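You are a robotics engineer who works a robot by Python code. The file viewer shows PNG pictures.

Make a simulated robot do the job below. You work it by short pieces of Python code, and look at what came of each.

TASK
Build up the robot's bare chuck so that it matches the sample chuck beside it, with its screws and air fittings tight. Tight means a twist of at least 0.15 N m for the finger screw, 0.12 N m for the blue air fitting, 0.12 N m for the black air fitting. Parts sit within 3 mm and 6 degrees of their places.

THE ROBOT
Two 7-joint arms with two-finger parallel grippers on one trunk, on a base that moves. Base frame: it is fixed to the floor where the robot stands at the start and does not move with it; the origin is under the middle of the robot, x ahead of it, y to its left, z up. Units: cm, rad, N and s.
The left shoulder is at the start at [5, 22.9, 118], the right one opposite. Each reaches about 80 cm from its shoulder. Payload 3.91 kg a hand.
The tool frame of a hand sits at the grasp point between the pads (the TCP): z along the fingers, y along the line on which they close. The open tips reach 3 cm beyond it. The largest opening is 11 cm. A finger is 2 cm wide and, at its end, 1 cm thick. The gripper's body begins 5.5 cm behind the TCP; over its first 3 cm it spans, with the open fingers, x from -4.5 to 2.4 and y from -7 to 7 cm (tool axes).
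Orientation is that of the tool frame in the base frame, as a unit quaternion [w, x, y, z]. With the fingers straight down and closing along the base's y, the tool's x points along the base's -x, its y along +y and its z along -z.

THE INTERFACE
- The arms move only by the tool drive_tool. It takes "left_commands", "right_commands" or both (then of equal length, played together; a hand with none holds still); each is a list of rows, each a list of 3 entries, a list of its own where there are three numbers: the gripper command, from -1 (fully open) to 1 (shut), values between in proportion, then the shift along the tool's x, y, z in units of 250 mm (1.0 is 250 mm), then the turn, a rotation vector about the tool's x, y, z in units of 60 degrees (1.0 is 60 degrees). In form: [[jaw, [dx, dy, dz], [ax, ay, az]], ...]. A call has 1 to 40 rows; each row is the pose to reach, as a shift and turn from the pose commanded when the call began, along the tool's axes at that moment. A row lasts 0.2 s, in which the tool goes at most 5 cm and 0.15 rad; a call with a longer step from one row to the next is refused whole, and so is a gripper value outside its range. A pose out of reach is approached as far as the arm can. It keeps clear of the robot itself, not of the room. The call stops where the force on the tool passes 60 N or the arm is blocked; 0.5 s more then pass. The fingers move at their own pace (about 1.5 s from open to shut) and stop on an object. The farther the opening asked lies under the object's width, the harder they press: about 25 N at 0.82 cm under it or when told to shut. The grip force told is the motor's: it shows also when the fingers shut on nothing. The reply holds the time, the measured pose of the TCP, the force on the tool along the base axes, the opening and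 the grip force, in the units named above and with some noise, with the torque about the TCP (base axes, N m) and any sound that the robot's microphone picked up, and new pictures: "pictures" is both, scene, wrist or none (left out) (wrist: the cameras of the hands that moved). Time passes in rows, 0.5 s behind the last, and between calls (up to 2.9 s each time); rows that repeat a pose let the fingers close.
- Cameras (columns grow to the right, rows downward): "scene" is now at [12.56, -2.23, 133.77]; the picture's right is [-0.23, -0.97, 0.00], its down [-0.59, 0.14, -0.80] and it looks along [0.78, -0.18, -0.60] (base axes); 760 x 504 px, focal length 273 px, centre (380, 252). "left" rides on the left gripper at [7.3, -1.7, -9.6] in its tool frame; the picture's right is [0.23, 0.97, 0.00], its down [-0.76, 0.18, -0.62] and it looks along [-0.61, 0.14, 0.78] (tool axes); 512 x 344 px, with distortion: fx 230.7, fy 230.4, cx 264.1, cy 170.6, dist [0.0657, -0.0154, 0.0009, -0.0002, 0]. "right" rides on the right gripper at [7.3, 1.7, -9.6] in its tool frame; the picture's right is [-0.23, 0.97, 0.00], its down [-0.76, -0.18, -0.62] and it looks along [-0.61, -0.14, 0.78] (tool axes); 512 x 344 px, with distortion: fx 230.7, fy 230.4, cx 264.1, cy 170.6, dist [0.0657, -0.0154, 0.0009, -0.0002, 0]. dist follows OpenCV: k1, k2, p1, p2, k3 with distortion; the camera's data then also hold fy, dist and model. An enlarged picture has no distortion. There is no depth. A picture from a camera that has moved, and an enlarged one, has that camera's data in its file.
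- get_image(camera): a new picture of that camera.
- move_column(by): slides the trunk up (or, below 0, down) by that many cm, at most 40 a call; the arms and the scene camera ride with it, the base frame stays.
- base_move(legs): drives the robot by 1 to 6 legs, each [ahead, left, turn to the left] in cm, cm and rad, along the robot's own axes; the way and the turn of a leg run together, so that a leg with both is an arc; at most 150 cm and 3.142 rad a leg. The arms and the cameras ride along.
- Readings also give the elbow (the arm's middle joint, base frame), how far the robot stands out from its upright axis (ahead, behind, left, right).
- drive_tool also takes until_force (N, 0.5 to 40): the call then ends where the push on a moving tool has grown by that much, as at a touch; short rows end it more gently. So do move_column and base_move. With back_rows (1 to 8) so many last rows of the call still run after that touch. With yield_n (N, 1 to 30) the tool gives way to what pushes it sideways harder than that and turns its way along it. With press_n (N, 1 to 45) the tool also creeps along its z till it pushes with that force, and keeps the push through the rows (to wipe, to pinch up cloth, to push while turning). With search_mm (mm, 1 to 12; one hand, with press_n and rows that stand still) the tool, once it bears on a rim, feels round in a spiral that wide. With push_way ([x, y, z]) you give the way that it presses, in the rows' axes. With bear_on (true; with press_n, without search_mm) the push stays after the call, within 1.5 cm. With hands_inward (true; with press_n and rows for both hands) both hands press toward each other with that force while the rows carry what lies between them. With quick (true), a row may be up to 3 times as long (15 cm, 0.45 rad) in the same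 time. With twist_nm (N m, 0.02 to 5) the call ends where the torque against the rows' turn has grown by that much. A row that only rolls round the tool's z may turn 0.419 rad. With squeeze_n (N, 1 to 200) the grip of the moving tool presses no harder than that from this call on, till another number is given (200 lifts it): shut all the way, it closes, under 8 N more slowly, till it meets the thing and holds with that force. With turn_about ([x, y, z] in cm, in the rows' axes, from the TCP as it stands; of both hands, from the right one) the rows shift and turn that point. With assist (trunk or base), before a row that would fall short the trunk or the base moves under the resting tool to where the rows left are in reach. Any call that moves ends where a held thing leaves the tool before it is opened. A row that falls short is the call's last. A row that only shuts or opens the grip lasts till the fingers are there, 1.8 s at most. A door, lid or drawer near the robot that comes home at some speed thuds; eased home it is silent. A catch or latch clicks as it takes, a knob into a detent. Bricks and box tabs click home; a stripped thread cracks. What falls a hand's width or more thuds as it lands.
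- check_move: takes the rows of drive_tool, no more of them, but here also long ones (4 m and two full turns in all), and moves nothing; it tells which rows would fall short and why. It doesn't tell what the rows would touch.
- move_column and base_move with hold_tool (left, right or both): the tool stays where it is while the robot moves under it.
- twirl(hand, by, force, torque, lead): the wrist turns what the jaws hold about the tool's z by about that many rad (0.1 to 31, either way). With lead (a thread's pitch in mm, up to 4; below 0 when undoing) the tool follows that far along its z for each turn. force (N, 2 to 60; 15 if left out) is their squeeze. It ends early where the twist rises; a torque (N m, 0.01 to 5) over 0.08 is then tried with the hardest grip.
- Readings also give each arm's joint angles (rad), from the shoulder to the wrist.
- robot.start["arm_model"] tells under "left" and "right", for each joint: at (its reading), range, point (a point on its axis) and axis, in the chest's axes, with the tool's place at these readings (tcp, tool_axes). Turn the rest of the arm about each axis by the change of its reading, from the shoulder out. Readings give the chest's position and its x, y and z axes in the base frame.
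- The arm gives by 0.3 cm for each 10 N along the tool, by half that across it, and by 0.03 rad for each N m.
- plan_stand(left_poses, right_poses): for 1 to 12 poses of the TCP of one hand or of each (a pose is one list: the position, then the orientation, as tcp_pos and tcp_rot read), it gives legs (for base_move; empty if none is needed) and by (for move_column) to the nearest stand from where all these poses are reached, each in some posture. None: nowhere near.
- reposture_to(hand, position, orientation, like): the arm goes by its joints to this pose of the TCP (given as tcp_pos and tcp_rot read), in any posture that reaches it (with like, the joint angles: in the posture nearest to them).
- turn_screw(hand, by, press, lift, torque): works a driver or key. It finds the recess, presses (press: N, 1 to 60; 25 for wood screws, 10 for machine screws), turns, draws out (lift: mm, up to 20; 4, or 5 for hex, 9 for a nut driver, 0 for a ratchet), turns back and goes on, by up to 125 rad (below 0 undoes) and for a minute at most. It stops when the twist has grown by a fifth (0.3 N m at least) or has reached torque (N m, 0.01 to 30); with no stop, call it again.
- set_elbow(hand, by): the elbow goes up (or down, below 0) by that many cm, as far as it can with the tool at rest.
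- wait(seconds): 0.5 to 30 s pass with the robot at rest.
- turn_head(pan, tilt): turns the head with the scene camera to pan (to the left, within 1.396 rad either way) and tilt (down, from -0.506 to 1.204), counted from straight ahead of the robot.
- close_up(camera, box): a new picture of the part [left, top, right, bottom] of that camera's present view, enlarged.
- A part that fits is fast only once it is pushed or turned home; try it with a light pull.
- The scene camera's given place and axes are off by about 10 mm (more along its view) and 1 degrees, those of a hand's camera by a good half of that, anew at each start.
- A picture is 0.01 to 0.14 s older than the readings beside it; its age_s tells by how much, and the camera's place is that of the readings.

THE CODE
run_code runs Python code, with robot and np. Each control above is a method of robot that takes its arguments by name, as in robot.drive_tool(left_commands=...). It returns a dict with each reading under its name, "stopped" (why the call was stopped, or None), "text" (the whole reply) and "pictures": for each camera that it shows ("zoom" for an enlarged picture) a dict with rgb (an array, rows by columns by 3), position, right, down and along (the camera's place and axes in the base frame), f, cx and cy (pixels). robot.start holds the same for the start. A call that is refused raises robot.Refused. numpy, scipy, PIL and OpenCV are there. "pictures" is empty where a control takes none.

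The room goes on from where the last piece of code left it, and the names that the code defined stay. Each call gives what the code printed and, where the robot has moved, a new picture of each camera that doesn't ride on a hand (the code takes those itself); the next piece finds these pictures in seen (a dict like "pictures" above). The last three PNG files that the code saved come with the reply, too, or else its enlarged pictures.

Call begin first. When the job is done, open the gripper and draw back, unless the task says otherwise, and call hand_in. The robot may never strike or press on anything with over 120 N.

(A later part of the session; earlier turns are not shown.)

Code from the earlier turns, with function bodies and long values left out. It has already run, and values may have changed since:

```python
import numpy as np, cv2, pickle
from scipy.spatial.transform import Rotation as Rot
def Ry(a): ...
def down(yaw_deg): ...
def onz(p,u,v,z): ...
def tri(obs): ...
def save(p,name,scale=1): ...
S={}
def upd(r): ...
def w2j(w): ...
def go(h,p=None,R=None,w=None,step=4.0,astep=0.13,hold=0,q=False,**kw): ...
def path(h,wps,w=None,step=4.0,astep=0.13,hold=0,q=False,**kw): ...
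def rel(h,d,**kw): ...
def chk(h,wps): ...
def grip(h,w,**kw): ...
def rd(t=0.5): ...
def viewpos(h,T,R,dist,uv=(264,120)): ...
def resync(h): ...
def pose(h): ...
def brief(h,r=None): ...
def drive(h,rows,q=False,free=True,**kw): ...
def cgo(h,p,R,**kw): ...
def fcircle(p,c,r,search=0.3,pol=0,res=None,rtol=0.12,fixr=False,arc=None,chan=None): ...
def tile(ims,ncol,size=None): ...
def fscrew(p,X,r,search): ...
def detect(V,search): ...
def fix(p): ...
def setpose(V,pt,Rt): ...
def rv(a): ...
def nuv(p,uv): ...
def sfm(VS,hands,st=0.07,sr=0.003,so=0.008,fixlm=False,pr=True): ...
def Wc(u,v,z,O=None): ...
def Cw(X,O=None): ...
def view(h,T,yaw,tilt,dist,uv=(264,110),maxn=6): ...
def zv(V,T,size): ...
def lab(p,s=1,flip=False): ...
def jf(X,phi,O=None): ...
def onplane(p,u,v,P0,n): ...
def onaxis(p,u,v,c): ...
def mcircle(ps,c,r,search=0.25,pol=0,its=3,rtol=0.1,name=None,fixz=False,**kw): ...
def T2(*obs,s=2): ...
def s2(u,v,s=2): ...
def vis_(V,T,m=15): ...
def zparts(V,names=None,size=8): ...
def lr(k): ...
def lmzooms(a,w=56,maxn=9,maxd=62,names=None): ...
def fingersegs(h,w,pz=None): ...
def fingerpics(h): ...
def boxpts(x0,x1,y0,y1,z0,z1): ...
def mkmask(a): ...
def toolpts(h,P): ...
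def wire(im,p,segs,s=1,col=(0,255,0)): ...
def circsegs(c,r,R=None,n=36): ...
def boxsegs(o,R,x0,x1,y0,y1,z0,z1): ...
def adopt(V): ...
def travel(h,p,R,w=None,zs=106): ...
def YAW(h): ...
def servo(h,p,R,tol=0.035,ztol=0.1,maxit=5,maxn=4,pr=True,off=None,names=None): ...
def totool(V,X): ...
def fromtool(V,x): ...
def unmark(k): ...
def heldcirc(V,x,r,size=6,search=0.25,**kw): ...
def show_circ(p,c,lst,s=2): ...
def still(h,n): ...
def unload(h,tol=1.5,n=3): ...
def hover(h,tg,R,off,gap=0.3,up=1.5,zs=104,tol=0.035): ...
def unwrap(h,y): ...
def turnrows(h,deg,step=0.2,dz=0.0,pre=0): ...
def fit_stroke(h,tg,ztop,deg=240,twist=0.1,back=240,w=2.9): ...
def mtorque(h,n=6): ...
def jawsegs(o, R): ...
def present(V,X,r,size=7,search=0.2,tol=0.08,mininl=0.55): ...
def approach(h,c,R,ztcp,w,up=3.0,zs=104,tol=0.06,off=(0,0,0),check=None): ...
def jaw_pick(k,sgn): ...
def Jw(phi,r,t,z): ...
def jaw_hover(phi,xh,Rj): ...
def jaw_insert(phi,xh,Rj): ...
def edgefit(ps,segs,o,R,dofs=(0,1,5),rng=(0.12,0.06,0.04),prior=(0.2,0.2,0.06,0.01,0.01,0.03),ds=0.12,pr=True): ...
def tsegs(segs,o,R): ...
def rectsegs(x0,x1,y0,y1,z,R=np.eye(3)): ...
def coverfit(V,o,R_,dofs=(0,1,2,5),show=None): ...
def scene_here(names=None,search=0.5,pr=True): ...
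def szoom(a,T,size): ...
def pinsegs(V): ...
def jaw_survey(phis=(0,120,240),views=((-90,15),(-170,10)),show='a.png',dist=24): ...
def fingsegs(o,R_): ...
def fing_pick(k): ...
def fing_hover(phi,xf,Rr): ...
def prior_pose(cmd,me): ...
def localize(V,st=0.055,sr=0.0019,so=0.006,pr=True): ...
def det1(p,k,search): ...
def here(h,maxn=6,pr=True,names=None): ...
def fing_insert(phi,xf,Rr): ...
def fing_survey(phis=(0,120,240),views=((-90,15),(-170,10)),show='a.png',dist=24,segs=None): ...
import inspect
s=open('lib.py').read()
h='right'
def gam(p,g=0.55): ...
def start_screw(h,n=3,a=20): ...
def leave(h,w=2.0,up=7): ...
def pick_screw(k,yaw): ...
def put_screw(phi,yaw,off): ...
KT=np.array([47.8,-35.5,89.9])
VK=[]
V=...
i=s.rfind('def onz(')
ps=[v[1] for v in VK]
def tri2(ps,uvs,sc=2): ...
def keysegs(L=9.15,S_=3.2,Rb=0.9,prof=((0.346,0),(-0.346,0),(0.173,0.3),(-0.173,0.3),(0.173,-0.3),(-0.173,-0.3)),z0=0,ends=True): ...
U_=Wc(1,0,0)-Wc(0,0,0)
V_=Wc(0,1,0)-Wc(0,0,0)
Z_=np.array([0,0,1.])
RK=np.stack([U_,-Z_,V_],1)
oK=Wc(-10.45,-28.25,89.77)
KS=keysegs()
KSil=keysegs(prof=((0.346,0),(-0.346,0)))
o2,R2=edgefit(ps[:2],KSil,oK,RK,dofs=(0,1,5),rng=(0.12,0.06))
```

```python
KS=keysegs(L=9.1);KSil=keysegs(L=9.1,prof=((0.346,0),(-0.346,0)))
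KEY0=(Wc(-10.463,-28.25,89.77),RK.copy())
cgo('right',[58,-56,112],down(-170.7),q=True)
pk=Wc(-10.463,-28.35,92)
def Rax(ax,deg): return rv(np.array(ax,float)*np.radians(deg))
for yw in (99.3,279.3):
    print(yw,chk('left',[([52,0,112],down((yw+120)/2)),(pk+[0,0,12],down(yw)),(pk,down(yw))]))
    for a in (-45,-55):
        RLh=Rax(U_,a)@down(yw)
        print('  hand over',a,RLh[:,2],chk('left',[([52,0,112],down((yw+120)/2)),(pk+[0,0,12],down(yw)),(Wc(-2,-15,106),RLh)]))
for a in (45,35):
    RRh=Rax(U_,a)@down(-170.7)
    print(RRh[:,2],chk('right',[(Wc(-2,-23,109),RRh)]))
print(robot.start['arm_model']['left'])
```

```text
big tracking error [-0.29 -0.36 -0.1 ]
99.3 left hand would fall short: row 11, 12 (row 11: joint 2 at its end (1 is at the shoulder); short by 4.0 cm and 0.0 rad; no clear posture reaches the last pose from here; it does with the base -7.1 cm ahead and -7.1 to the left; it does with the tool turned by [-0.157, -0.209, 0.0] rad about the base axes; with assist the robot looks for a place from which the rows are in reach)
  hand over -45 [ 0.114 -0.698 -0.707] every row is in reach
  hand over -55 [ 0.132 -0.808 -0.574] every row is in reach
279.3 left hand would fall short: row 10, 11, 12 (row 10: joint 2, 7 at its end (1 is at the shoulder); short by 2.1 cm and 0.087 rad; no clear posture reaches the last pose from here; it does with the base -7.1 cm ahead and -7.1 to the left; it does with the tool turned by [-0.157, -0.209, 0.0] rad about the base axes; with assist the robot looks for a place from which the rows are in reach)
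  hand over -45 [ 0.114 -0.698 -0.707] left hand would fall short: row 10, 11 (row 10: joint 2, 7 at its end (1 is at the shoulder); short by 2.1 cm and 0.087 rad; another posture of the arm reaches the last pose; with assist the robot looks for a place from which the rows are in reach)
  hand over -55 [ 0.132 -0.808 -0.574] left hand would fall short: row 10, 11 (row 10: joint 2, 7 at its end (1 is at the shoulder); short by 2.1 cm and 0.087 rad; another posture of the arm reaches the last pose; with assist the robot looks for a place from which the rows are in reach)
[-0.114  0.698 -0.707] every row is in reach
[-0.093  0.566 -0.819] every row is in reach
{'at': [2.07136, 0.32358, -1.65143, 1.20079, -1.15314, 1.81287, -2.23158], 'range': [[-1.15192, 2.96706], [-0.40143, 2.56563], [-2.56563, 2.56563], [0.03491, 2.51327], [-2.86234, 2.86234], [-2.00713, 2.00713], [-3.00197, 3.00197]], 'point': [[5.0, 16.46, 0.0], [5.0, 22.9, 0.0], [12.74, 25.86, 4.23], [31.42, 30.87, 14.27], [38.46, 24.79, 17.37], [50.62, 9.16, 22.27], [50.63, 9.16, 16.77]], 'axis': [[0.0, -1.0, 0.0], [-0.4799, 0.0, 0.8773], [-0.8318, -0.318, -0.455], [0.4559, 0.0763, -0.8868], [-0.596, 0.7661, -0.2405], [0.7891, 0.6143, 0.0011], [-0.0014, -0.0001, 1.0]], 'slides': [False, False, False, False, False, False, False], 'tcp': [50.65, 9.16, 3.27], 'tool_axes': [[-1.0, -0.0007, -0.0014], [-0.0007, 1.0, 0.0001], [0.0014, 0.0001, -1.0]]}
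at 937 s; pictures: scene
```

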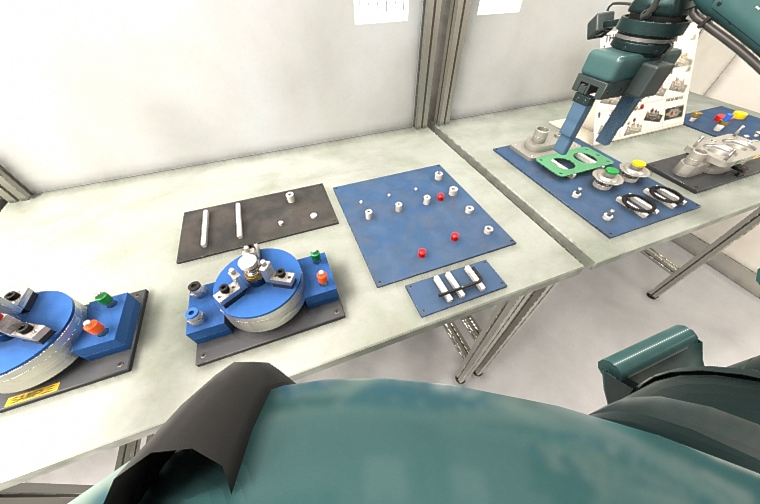

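```python
cgo('right',[55,-46,114],down(-170.7),q=True)
r=upd(robot.base_move(legs=[[-3,-9,0]]));print([l for l in r['text'].split('\n') if l.startswith(('robot','stopped'))],r['stopped'])
resync('left');resync('right')
for yw in (99.3,279.3):
    print(yw,chk('left',[([52,0,112],down((yw+120)/2)),(pk+[0,0,12],down(yw)),(pk,down(yw))]))
    for a in (-45,):
        RLh=Rax(U_,a)@down(yw)
        print('  hand over',a,RLh[:,2],chk('left',[([52,0,112],down((yw+120)/2)),(pk+[0,0,12],down(yw)),(Wc(-4,-22,104),RLh)]))
for a in (45,):
    RRh=Rax(U_,a)@down(-170.7)
    print(RRh[:,2],chk('right',[(Wc(-4,-40,120),RRh),(Wc(-4,-29,107),RRh)]))
```

```text
['robot x, y, heading: [9.37, -23.56, 0.152]'] None
99.3 every row is in reach
  hand over -45 [ 0.114 -0.698 -0.707] every row is in reach
279.3 every row is in reach
  hand over -45 [ 0.114 -0.698 -0.707] every row is in reach
[-0.114  0.698 -0.707] every row is in reach
at 939 s; pictures: scene
```

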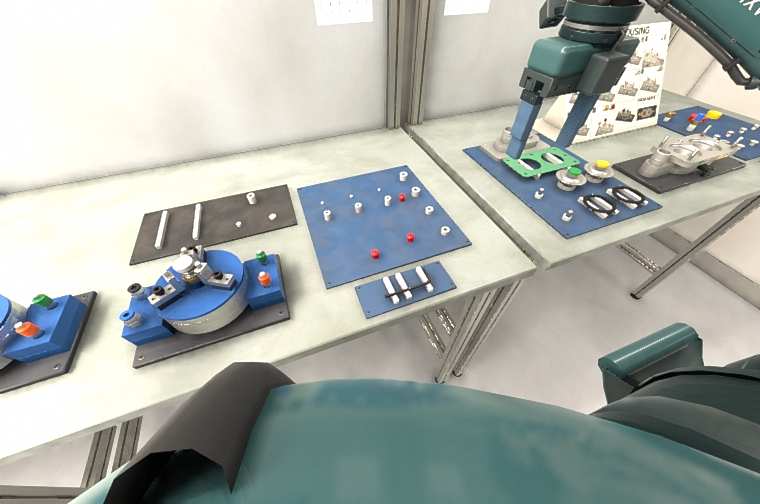

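```python
h='left';RLp=down(279.3)
pk=Wc(-10.463,-28.28,92.0)
path(h,[([52,0,112],down(200))],w=2.0,step=3.5,astep=0.14,q=True)
cgo(h,pk+[0,0,13],RLp,q=True);cgo(h,pk+[0,0,3],RLp,q=True,step=2,hold=1)
V=servo(h,pk+[0,0,3],RLp,tol=0.08,ztol=0.2)
z=zv(V,Wc(-10,-32,89.8),14);save(wire(lab(gam(z,0.7),2),z,tsegs(KSil,*KEY0),2),'b.png')
r=go(h,pk,RLp,step=0.4,q=True,hold=1,free=False,until_force=4)
V=servo(h,pk,RLp,tol=0.06,maxit=3)
z=zv(V,Wc(-10.4,-29,89.8),8);save(wire(lab(gam(z,0.7),2),z,tsegs(KSil,*KEY0),2),'a.png')
sa=scene_here(search=0.6);z=szoom(sa,Wc(-10,-31,89.8),14);save(z,'c.png',1.4);brief(h)
```

```text
servo ['K1', 'K2', 'r1', 'r2'] err mm [-0.68 -0.5  -1.14] deg [0.14 0.12 0.07] sd [0.09 0.1  0.19]
 servo ['K1', 'K2', 'r1', 'r2'] err mm [-0.61 -0.61 -0.4 ] deg [0.16 0.11 0.07] sd [0.09 0.1  0.19]
 servo ['K1', 'K2', 'r1'] err mm [ 0.37 -0.62 -0.22] deg [0.09 0.12 0.05] sd [0.1  0.12 0.2 ]
 servo ['K1', 'K2', 'r1'] err mm [ 0.41 -0.78  0.06] deg [-0.08 -0.35  0.04] sd [0.07 0.08 0.18]
 servo ['K1', 'K2', 'r1'] err mm [ 0.74 -0.83 -0.08] deg [ 0.12 -0.03  0.06] sd [0.07 0.08 0.18]
 servo ['K1', 'K2', 'r1'] err mm [-0.27  0.07 -0.18] deg [0.16 0.01 0.09] sd [0.07 0.08 0.18]
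scene ['B1', 'B4', 'M1', 'M4', 'C1', 'C4', 'S4', 'K1'] [-0.225  0.834  1.055] [ 0.474 -0.004  0.438] max mm 0.07
left p=[ 46.52 -30.86  92.13] cmd=[ 46.48 -30.87  92.02] yaw=-80.8 tilt=[-0.2 -0.1] F=[0.2, 0.0, -0.1] T=[0.01, 0.02, -0.01] w=2.05 g=0.2 stop=None
at 951 s; pictures: scene, b.png, a.png, c.png
```

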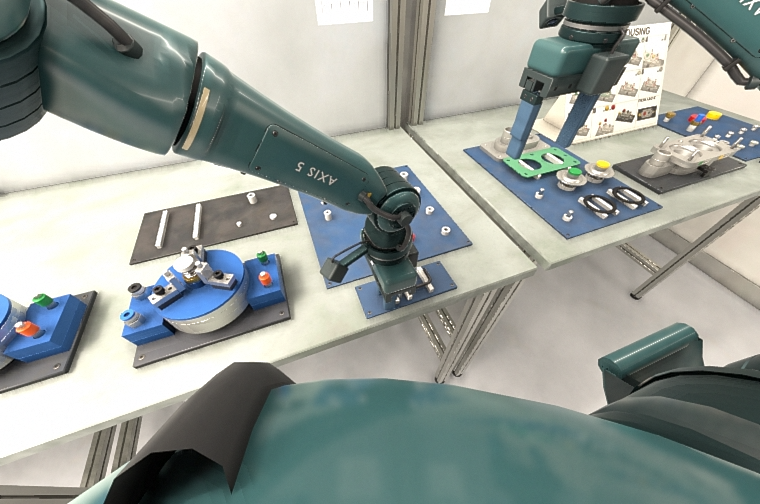

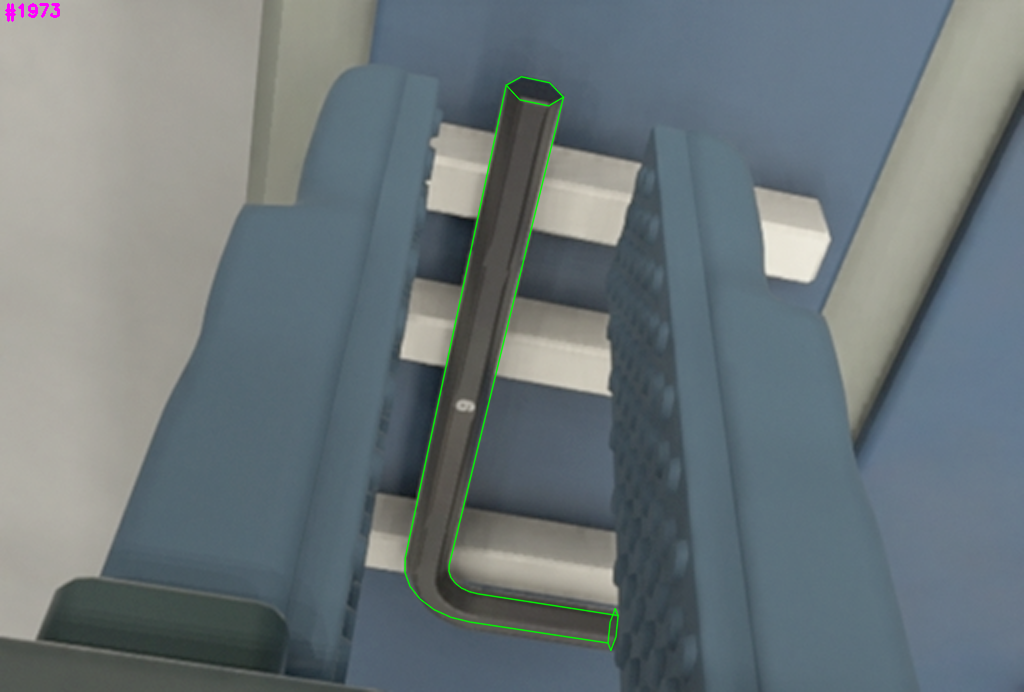

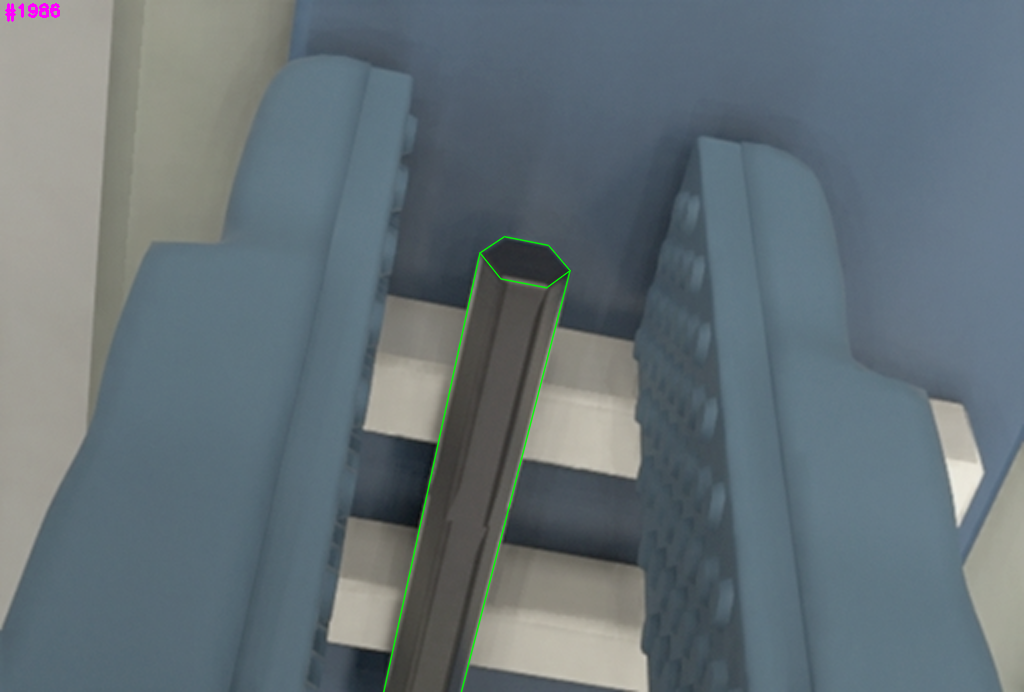

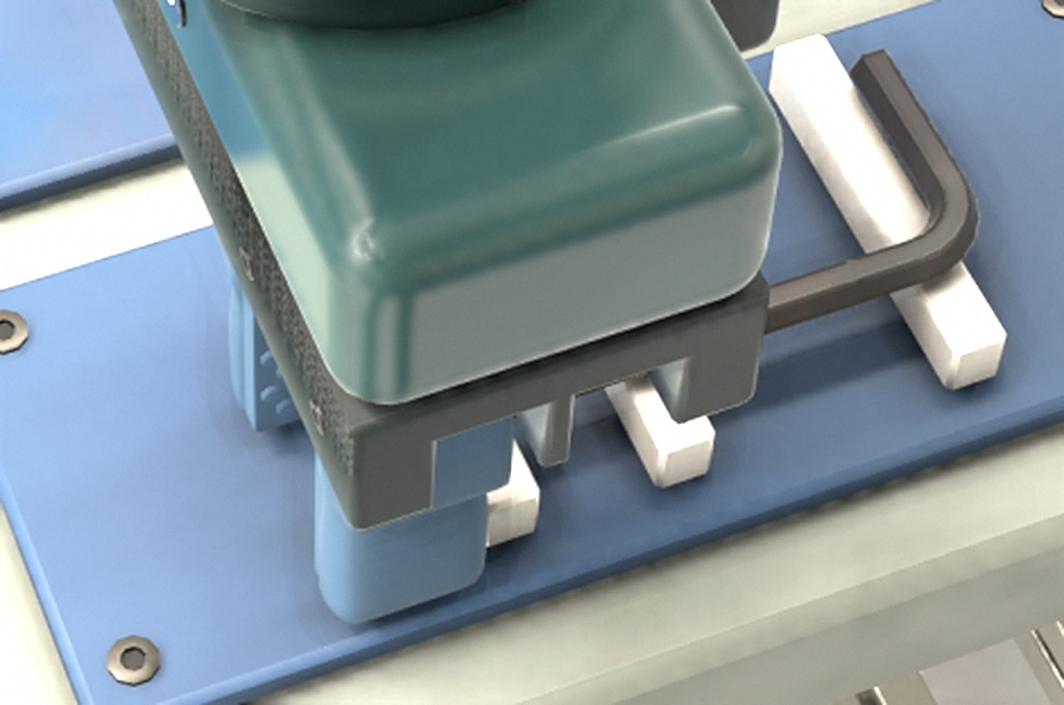

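```python
drive(h,[[w2j(1.2),[0,0,0],[0,0,0]]],q=True)
grip(h,0,squeeze_n=6)
drive(h,still(h,3),squeeze_n=200)
V=here(h,4);pt,Rt=V['true']
KinL=(Rt.T@(KEY0[0]-pt),Rt.T@KEY0[1]);print(KinL)
def keyw(V,K): pt,Rt=V['true'];return pt+Rt@K[0],Rt@K[1]
z=zv(V,Wc(-10,-32,89.8),14);save(wire(lab(gam(z,0.7),2),z,tsegs(KSil,*KEY0),2),'b.png')
r=rel(h,[0,0,0.6],step=0.15,hold=3,free=False)
V=here(h,4)
z=zv(V,Wc(-10,-32,90.4),14);save(wire(lab(gam(z,0.7),2),z,tsegs(KSil,*keyw(V,KinL)),2),'a.png')
sa=scene_here(search=0.6);z=szoom(sa,Wc(-10,-34,89.8),12);save(wire(lab(z,2),z,tsegs(KSil,*keyw(V,KinL)),2),'c.png')
```

```text
left p=[ 46.51 -30.86  92.12] cmd=[ 46.48 -30.87  92.02] yaw=-80.8 tilt=[-0.2 -0.1] F=[0.6, -1.0, 0.2] T=[-0.02, -0.01, -0.02] w=0.6 g=10.9 stop=None
left p=[ 46.51 -30.87  92.12] cmd=[ 46.48 -30.87  92.02] yaw=-80.8 tilt=[-0.2 -0.1] F=[-0.3, 0.0, 0.9] T=[0.01, 0.03, 0.02] w=0.58 g=25.5 stop=None
loc left ['K1', 'K2', 'r1'] true-cmd mm [-0.12 -0.19  0.01] sd [0.07 0.08 0.18] max 0.03 chi 3
(array([ 0.065, -0.01 ,  2.249]), array([[ 0.001,  0.003,  1.   ],
       [ 1.   ,  0.001, -0.001],
       [-0.001,  1.   , -0.003]]))
left p=[ 46.44 -30.88  92.64] cmd=[ 46.48 -30.87  92.62] yaw=-80.8 tilt=[-0.1 -0.1] F=[-0.2, 0.2, 0.7] T=[-0.01, -0.03, -0.01] w=0.58 g=25.1 stop=None
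loc left ['K1', 'K2', 'r1'] true-cmd mm [-0.23  0.03 -0.13] sd [0.07 0.09 0.18] max 0.03 chi 1
scene ['B1', 'B4', 'M1', 'M4', 'C1', 'C4', 'S4', 'K1', 'C3'] [-0.235  0.822  1.057] [0.467 0.004 0.437] max mm 0.14
at 954 s; pictures: scene, b.png, a.png, c.png
```

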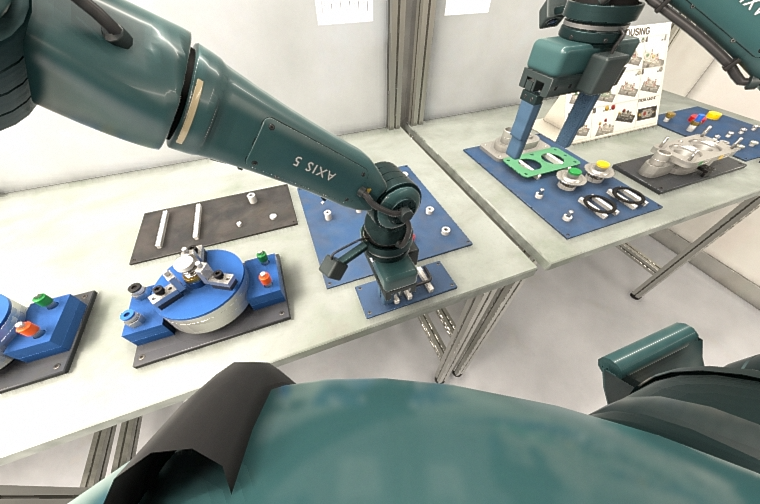

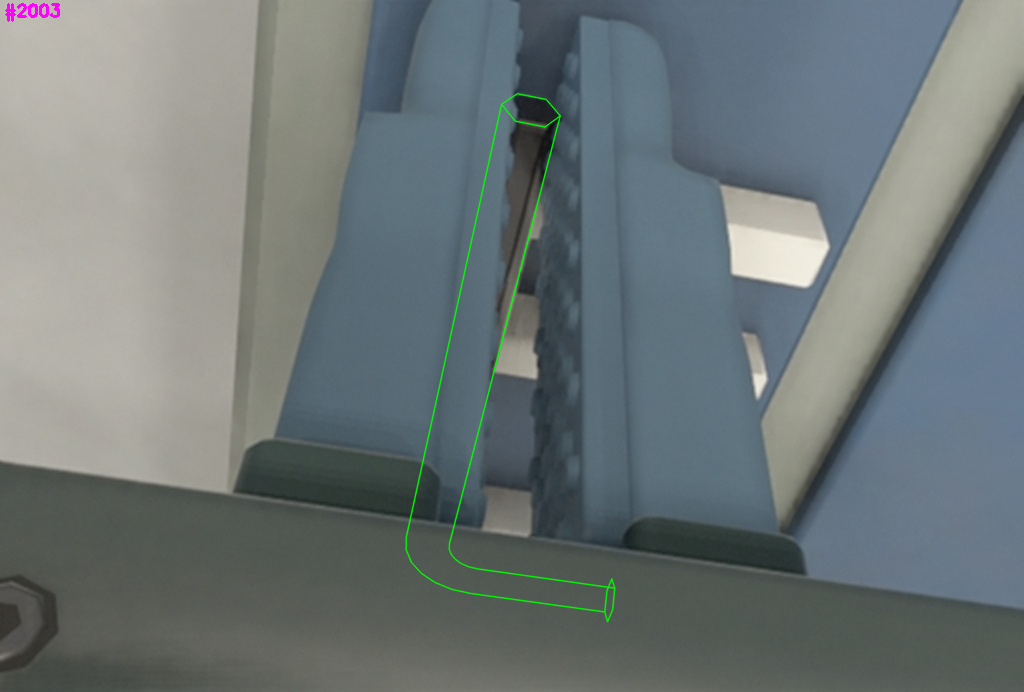

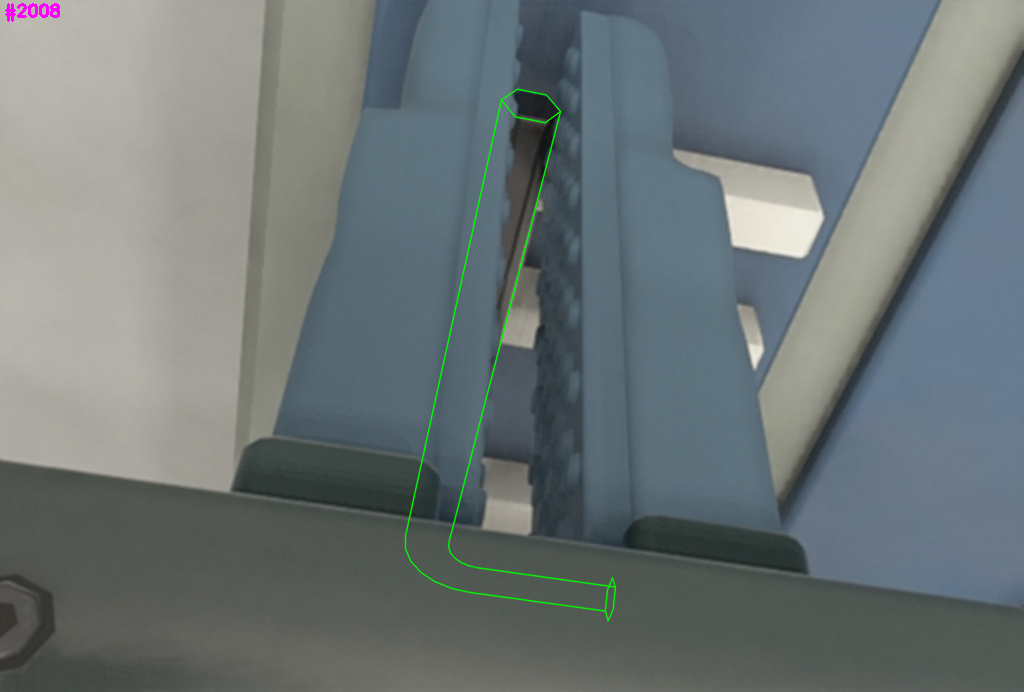

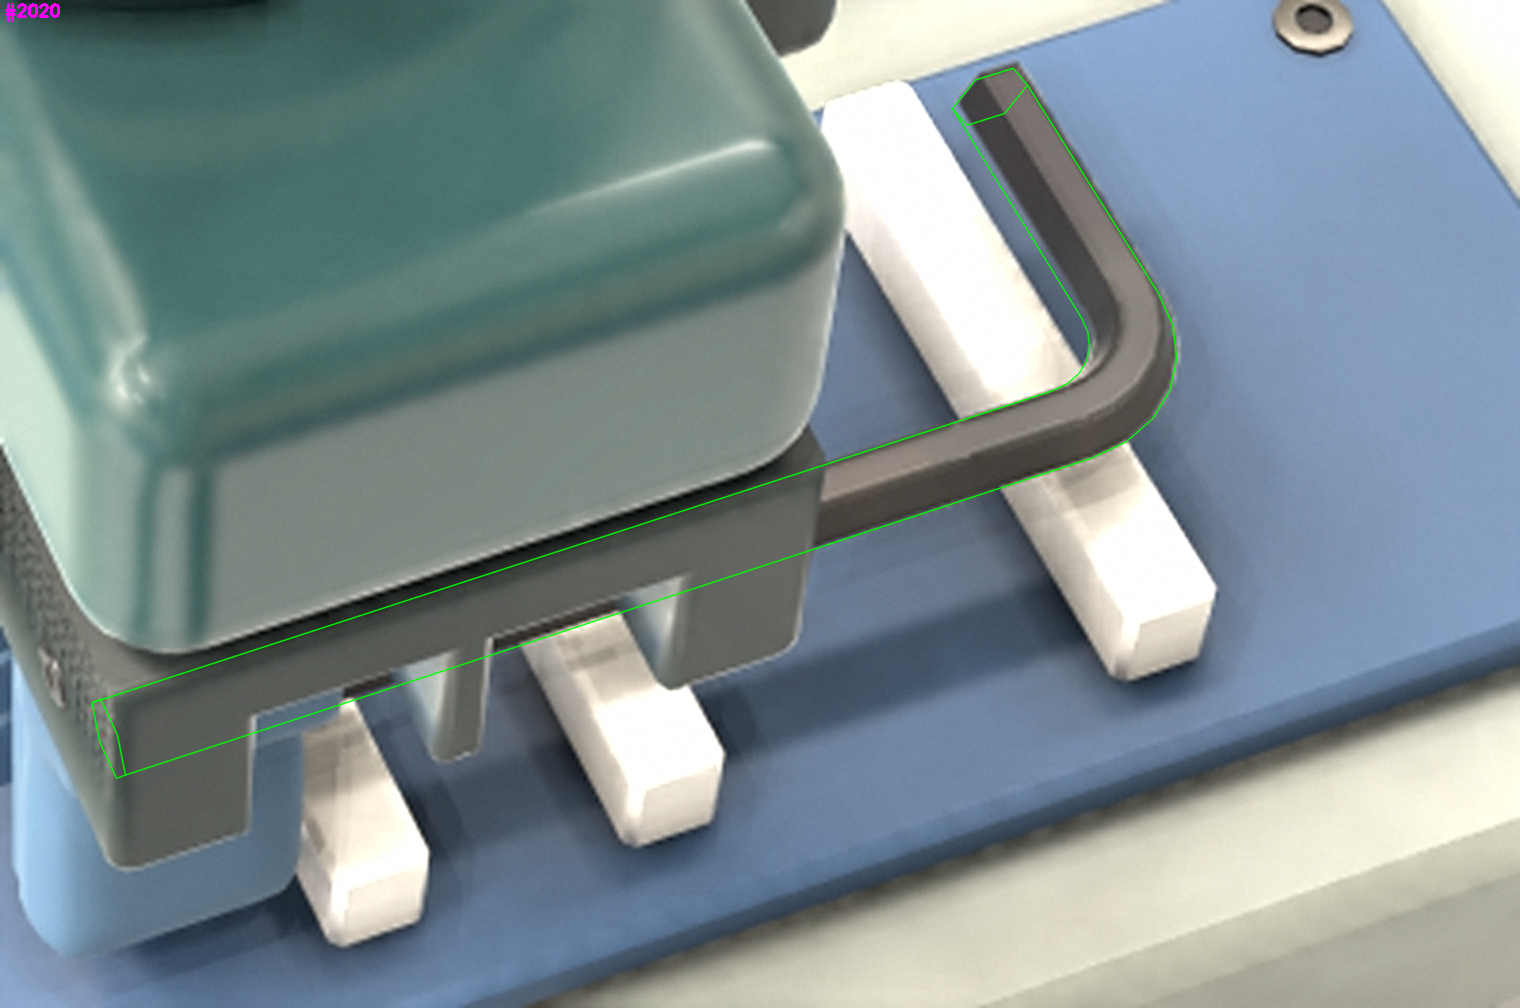

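```python
rel('left',[0,0,9],step=1.2,q=True)
RLh=Rax(U_,-45)@RLp;PLh=Wc(-2,-26,104)
cgo('left',PLh,RLh,step=1.5,astep=0.08,hold=2)
VL=here('left',5);adopt(VL)
oh,Rh=keyw(VL,KinL);print(Cw(oh),Rh)
TIPZ=7.0
pr_=oh-Rh[:,2]*TIPZ
pre=pr_-Rh[:,2]*7.5
print(chk('right',[(pre-Rh[:,2]*5,Rh),(pre,Rh),(pr_,Rh)]))
cgo('right',pre-Rh[:,2]*5,Rh,w=4,step=2.5,astep=0.1,q=True)
cgo('right',pre,Rh,step=1.5,hold=2)
VR=here('right',5);adopt(VR)
Xc=oh-Rh[:,2]*6
z=zv(VR,Xc,14);save(wire(lab(gam(z,0.7),2),z,tsegs(KS,oh,Rh),2),'a.png')
sa=scene_here(search=0.6);z2=szoom(sa,Xc,16);save(wire(lab(z2,1.5),z2,tsegs(KS,oh,Rh),1.5),'b.png')
```

```text
left p=[ 54.53 -27.43 104.03] cmd=[ 54.45 -27.26 104.  ] yaw=-80.7 tilt=[-43.9  -7. ] F=[-0.3, 0.5, 0.3] T=[0.02, 0.0, 0.0] w=0.58 g=25.0 stop=None
loc left ['r2', 'K3', 'K4', 'r3', 'M4'] true-cmd mm [ 0.91 -0.31 -0.94] sd [0.19 0.15 0.16] max 0.06 chi 14
[ -1.92  -27.588 102.256] [[ 0.986  0.114 -0.118]
 [ 0.164 -0.688  0.707]
 [-0.001 -0.717 -0.698]]
every row is in reach
right p=[ 56.36 -39.06 112.25] cmd=[ 56.45 -39.05 112.33] yaw=-170.4 tilt=[45.3  7.6] F=[0.5, 0.7, 0.4] T=[0.01, -0.01, 0.01] w=4.03 g=0.1 stop=None
loc right ['K3', 'r1', 'K4', 'K2', 'K1'] true-cmd mm [-0.55 -0.6  -0.06] sd [0.23 0.22 0.18] max 0.05 chi 4
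scene ['B1', 'B4', 'M1', 'M4', 'C1', 'C4', 'S4', 'K1'] [-0.234  0.831  1.054] [ 0.474 -0.003  0.435] max mm 0.06
at 963 s; pictures: scene, a.png, b.png
```

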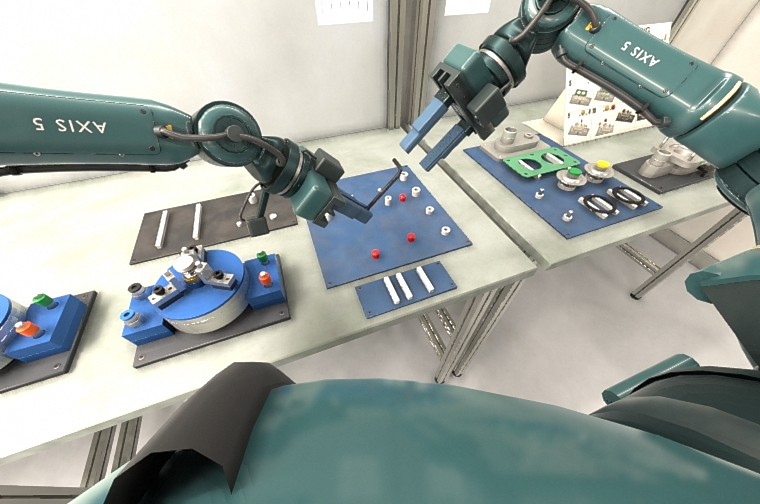

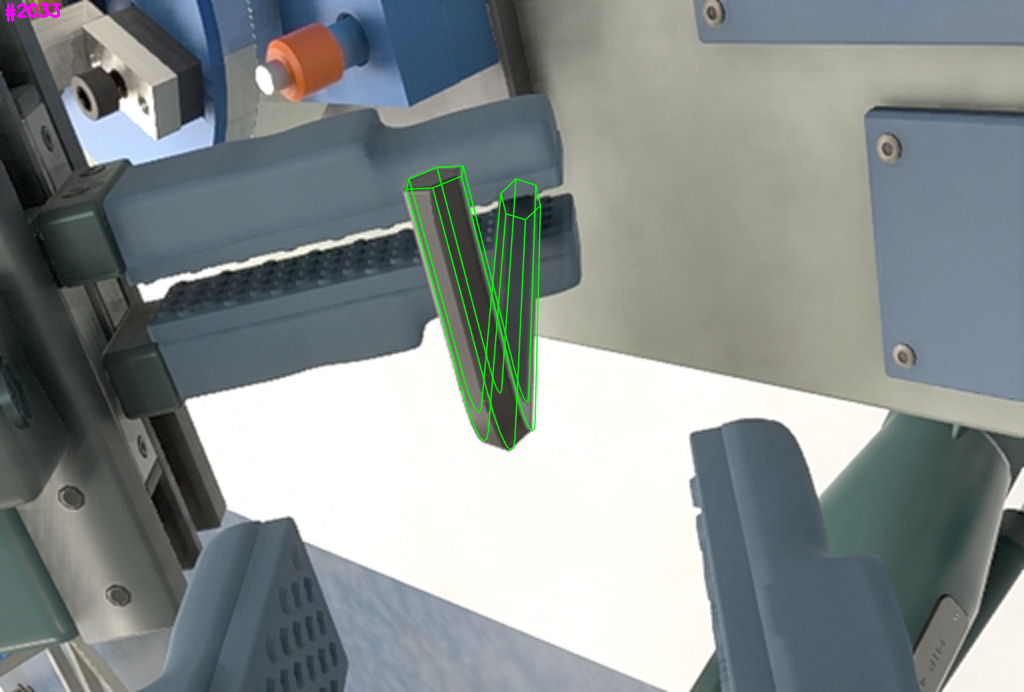

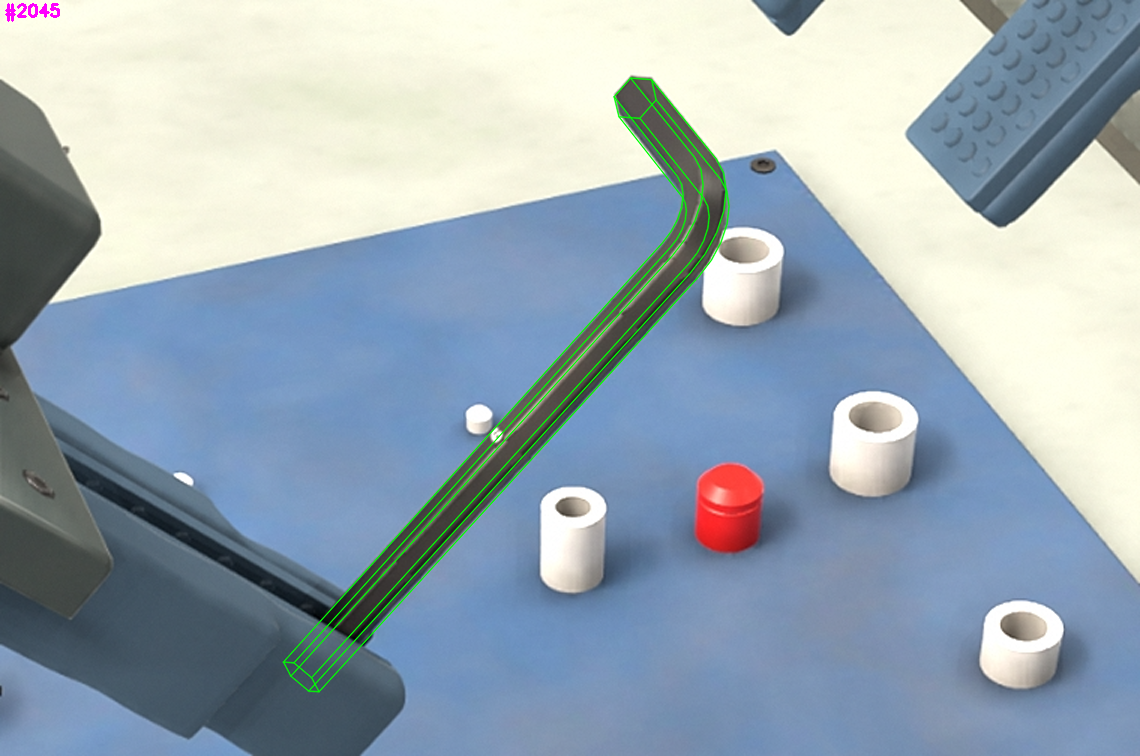

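```python
r=go('right',pr_,Rh,w=2.6,step=0.7,hold=1,free=False,until_force=3,q=True)
VR=servo('right',pr_,Rh,tol=0.03,ztol=0.05,maxn=5)
VL=here('left',5);oh2,Rh2=keyw(VL,KinL)
print('key in right tool',totool(VR,oh2),np.degrees(Rot.from_matrix(VR['true'][1].T@Rh2).as_rotvec()))
z=zv(VR,oh-Rh[:,2]*5,14);save(wire(lab(gam(z,0.7),2),z,tsegs(KS,oh2,Rh2),2),'a.png')
sa=scene_here(search=0.6);z2=szoom(sa,Xc,16);save(wire(lab(z2,1.5),z2,tsegs(KS,oh2,Rh2),1.5),'b.png')
```

```text
servo ['r1', 'K4', 'K2', 'M1', 'K1'] err mm [-1.68 -0.16  1.41] deg [-0.22 -0.04 -0.09] sd [0.19 0.2  0.11]
 servo ['r1', 'K4', 'K2', 'M1', 'K1'] err mm [-0.22 -0.49  0.51] deg [ 0.22 -0.1  -0.07] sd [0.19 0.2  0.11]
 servo ['r1', 'K4', 'K2', 'M1', 'K1'] err mm [0.09 0.56 0.17] deg [ 0.23 -0.1  -0.06] sd [0.19 0.2  0.11]
 servo ['r1', 'K4', 'K2', 'M1', 'K1'] err mm [ 0.38  0.53 -0.3 ] deg [-0.1   0.5  -0.07] sd [0.19 0.2  0.11]
 servo ['r1', 'K4', 'K2', 'M1', 'K1'] err mm [0.04 0.7  0.12] deg [-0.22 -0.01 -0.05] sd [0.19 0.2  0.11]
 servo ['r1', 'K4', 'K2', 'M1', 'K1'] err mm [-0.29 -1.02 -0.13] deg [ 0.31 -0.14 -0.1 ] sd [0.19 0.2  0.11]
loc left ['r2', 'K3', 'K4', 'r3', 'M4'] true-cmd mm [-0.14  0.25 -0.25] sd [0.19 0.15 0.16] max 0.05 chi 7
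key in right tool [-0.03   0.04   6.981] [ 0.377  0.145 -0.066]
scene ['B1', 'B4', 'M1', 'M4', 'C1', 'C4', 'S4', 'K1'] [-0.235  0.83   1.054] [0.474 0.001 0.439] max mm 0.08
at 970 s; pictures: scene, a.png, b.png
```

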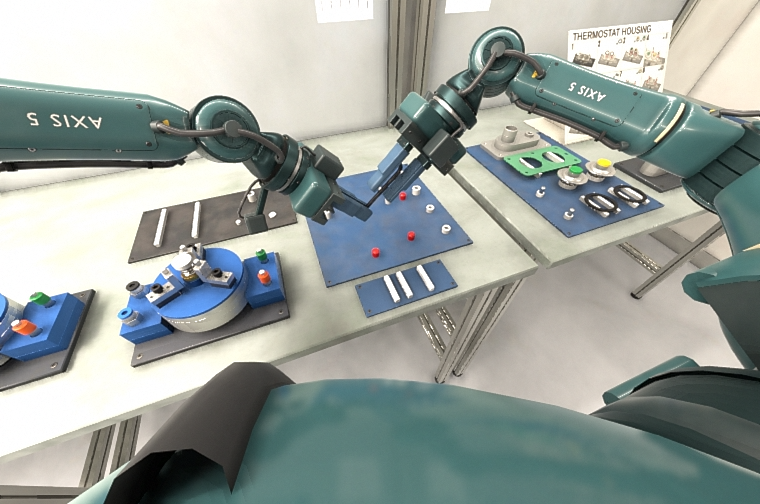

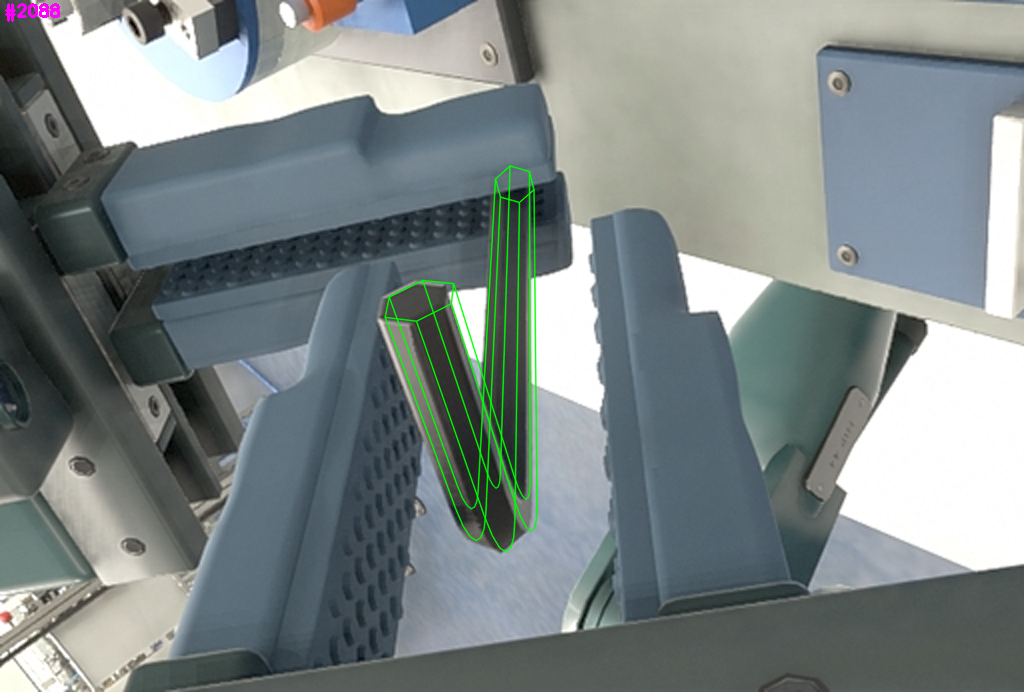

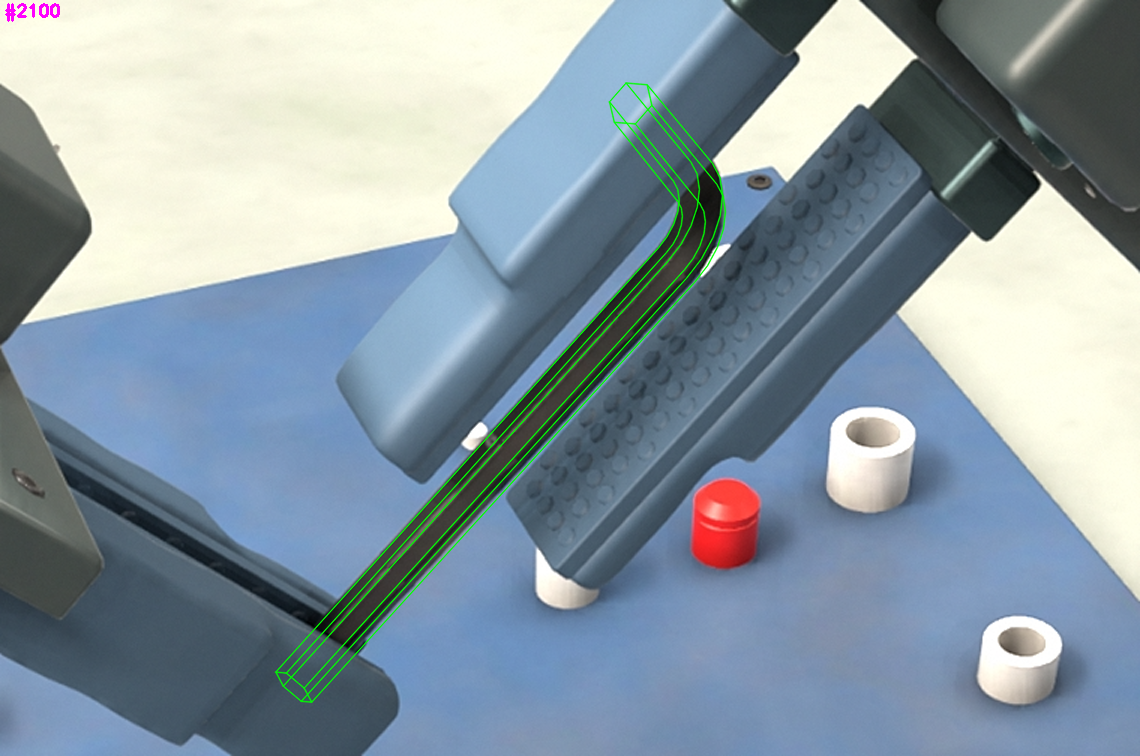

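```python
drive('right',[[w2j(1.1),[0,0,0],[0,0,0]]],q=True)
grip('right',0,squeeze_n=6)
drive('right',still('right',4),squeeze_n=200)
brief('left')
assert 0.4<S['right_grip_width']<0.7 and S['right_grip_force']>20
grip('left',3.0)
pl,Rl=pose('left');go('left',pl-Rl[:,2]*7,Rl,step=1.0,hold=2)
VR=here('right',5);VL=here('left',5)
KinR=(np.array([-0.03,0,6.98]),np.eye(3))
ok_,Rk_=keyw(VR,KinR)
z=zv(VR,ok_-Rk_[:,2]*4,12);save(wire(lab(gam(z,0.7),2),z,tsegs(KS,ok_,Rk_),2),'a.png')
z3=zv(VL,ok_-Rk_[:,2]*3,12);save(wire(lab(gam(z3,0.7),2),z3,tsegs(KS,ok_,Rk_),2),'b.png')
```

```text
right p=[ 55.54 -33.5  107.25] cmd=[ 55.63 -33.64 107.15] yaw=-170.4 tilt=[44.8  7.9] F=[-0.3, 0.0, -0.7] T=[0.01, 0.02, -0.01] w=0.58 g=5.4 stop=None
right p=[ 55.54 -33.5  107.24] cmd=[ 55.63 -33.64 107.15] yaw=-170.4 tilt=[44.8  7.9] F=[1.8, -0.3, -0.5] T=[0.0, -0.02, 0.01] w=0.56 g=25.1 stop=None
left p=[ 54.52 -27.4  104.02] cmd=[ 54.54 -27.29 103.91] yaw=-80.6 tilt=[-43.8  -7.1] F=[1.6, -0.1, -0.1] T=[-0.02, 0.02, -0.04] w=0.58 g=24.6 stop=None
left p=[ 54.51 -27.4  104.02] cmd=[ 54.54 -27.29 103.91] yaw=-80.9 tilt=[-43.9  -7.5] F=[-0.3, 0.0, -0.6] T=[0.03, -0.02, -0.02] w=2.96 g=0.0 stop=None
left p=[ 53.65 -22.59 109.06] cmd=[ 53.74 -22.47 108.92] yaw=-80.6 tilt=[-44.1  -7.5] F=[0.9, 0.2, 0.3] T=[-0.01, -0.01, 0.0] w=2.96 g=0.1 stop=None
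loc right ['r1', 'K4', 'K2', 'M1', 'K1'] true-cmd mm [-0.29 -0.15 -0.11] sd [0.19 0.2  0.11] max 0.05 chi 6
loc left ['r2', 'K3', 'K4', 'r3', 'M4'] true-cmd mm [-1.35  0.02  0.84] sd [0.24 0.18 0.2 ] max 0.06 chi 9
at 975 s; pictures: scene, a.png, b.png
```

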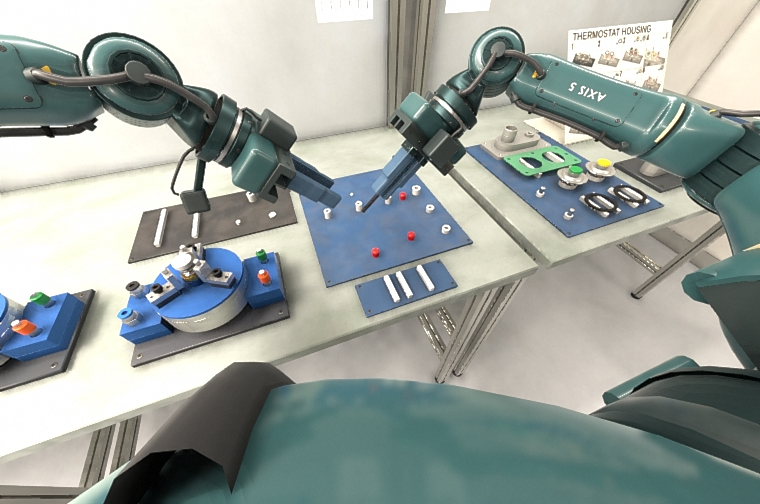

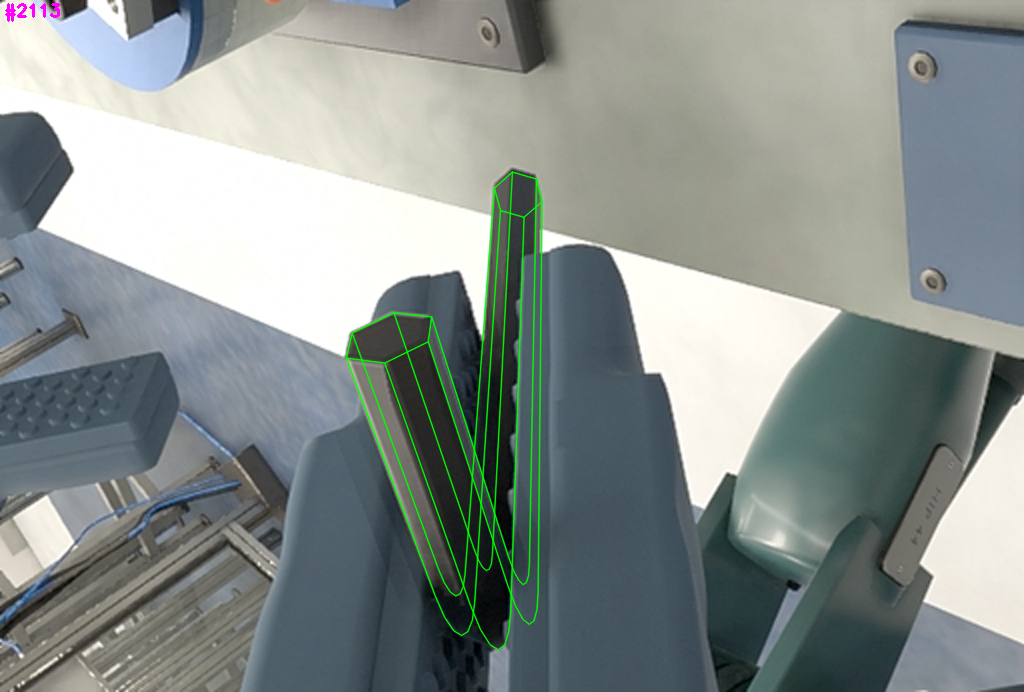

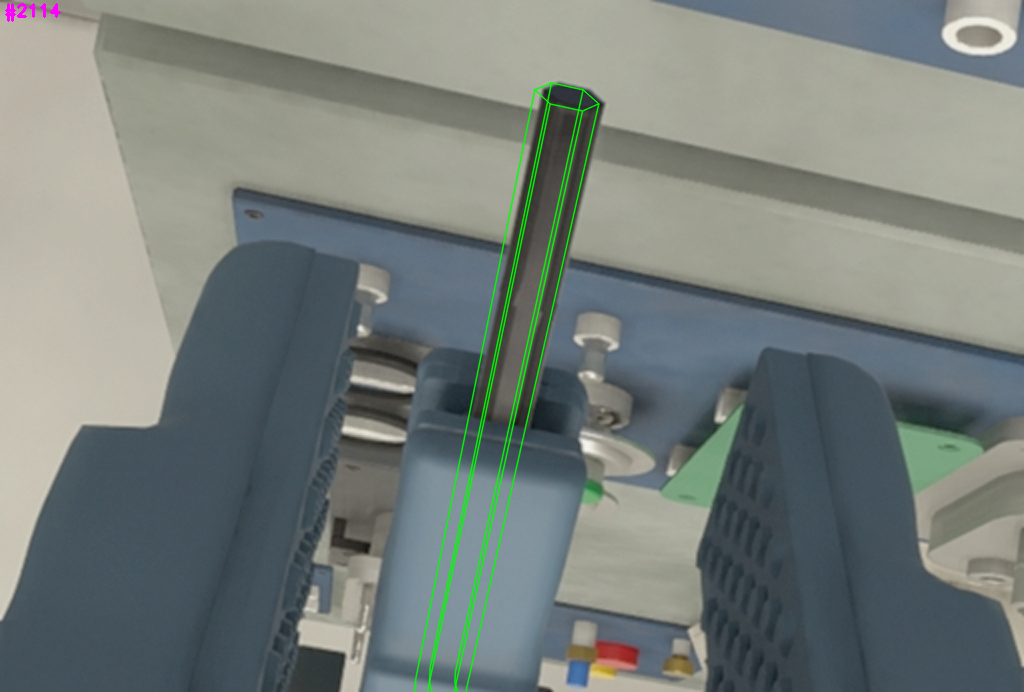

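```python
KinR=(np.array([0.01,0,6.99]),np.eye(3))
cgo('left',[52,-5,117],down(270),w=8,step=3,astep=0.12,q=True)
cgo('left',[48,28,118],down(150),step=3,astep=0.14,q=True)
cgo('right',[55,-28,113],down(-150),step=2,astep=0.1,q=True)
r=upd(robot.base_move(legs=[[3,12,0]]));print([l for l in r['text'].split('\n') if l.startswith(('robot','stopped'))],r['stopped'])
resync('left');resync('right');h='right'
r=upd(robot.turn_head(pan=0.05,tilt=0.8))
def head_survey(phis=(0,120,240),views=((-90,15),(-170,10)),dist=29,z0=98.2,show='a.png'):
    VJ=[];out={}
    for yw,tl in views:
        V=view('right',Wc(0,0,98),yw,tl,dist,uv=(264,95));adopt(V)
        VJ.append({phi:zv(V,Jw(phi,4.4,0,97.5),6.5) for phi in phis})
    ims=[]
    for phi in phis:
        ps=[gam(vj[phi],0.6) for vj in VJ]
        c=Jw(phi,4.7,0,z0 if np.isscalar(z0) else z0[phi])
        os_=[fcircle(p,c,0.36,0.25,0,rtol=0.12) for p in ps]
        X,e=tri([(p,)+tuple(o['uv']) for p,o in zip(ps,os_)])
        print(phi,jf(X,phi),e.round(3),[(round(o['r'],3),round(o['inl'],2)) for o in os_]);out[phi]=X
        ims+=[show_circ(p,X,[(0.65,X[2]-0.03),(0.36,X[2]),(0.65,X[2]-0.8)],1) for p in ps]
    save(tile(ims,len(views)),show);return out,VJ
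print(viewpos('right',Wc(0,0,98),down(-90)@Ry(np.radians(15)),29,(264,95)),viewpos('right',Wc(0,0,98),down(-170)@Ry(np.radians(10)),29,(264,95)))
HD,VJ=head_survey()
```

```text
['robot x, y, heading: [10.18, -11.45, 0.152]'] None
[ 52.797  -3.34  115.64 ] [ 51.789  -1.934 115.754]
loc right ['bf2', 'B1', 'B3', 'C4', 'M2'] true-cmd mm [-1.14 -0.47 -0.46] sd [0.15 0.28 0.1 ] max 0.08 chi 9
loc right ['kf2', 'bf2', 'B3', 'B2', 'B4', 'B1'] true-cmd mm [-0.48  0.54  0.09] sd [0.21 0.24 0.08] max 0.10 chi 8
0 [ 4.683 -0.044 98.18 ] [0. 0.] [(np.float64(0.375), np.float64(0.99)), (np.float64(0.375), np.float64(0.99))]
120 [ 4.671  0.011 98.156] [0. 0.] [(np.float64(0.375), np.float64(0.96)), (np.float64(0.375), np.float64(0.99))]
240 [ 4.789 -0.162 97.627] [0.006 0.006] [(np.float64(0.366), np.float64(0.31)), (np.float64(0.376), np.float64(0.83))]
at 991 s; pictures: scene, a.png
```

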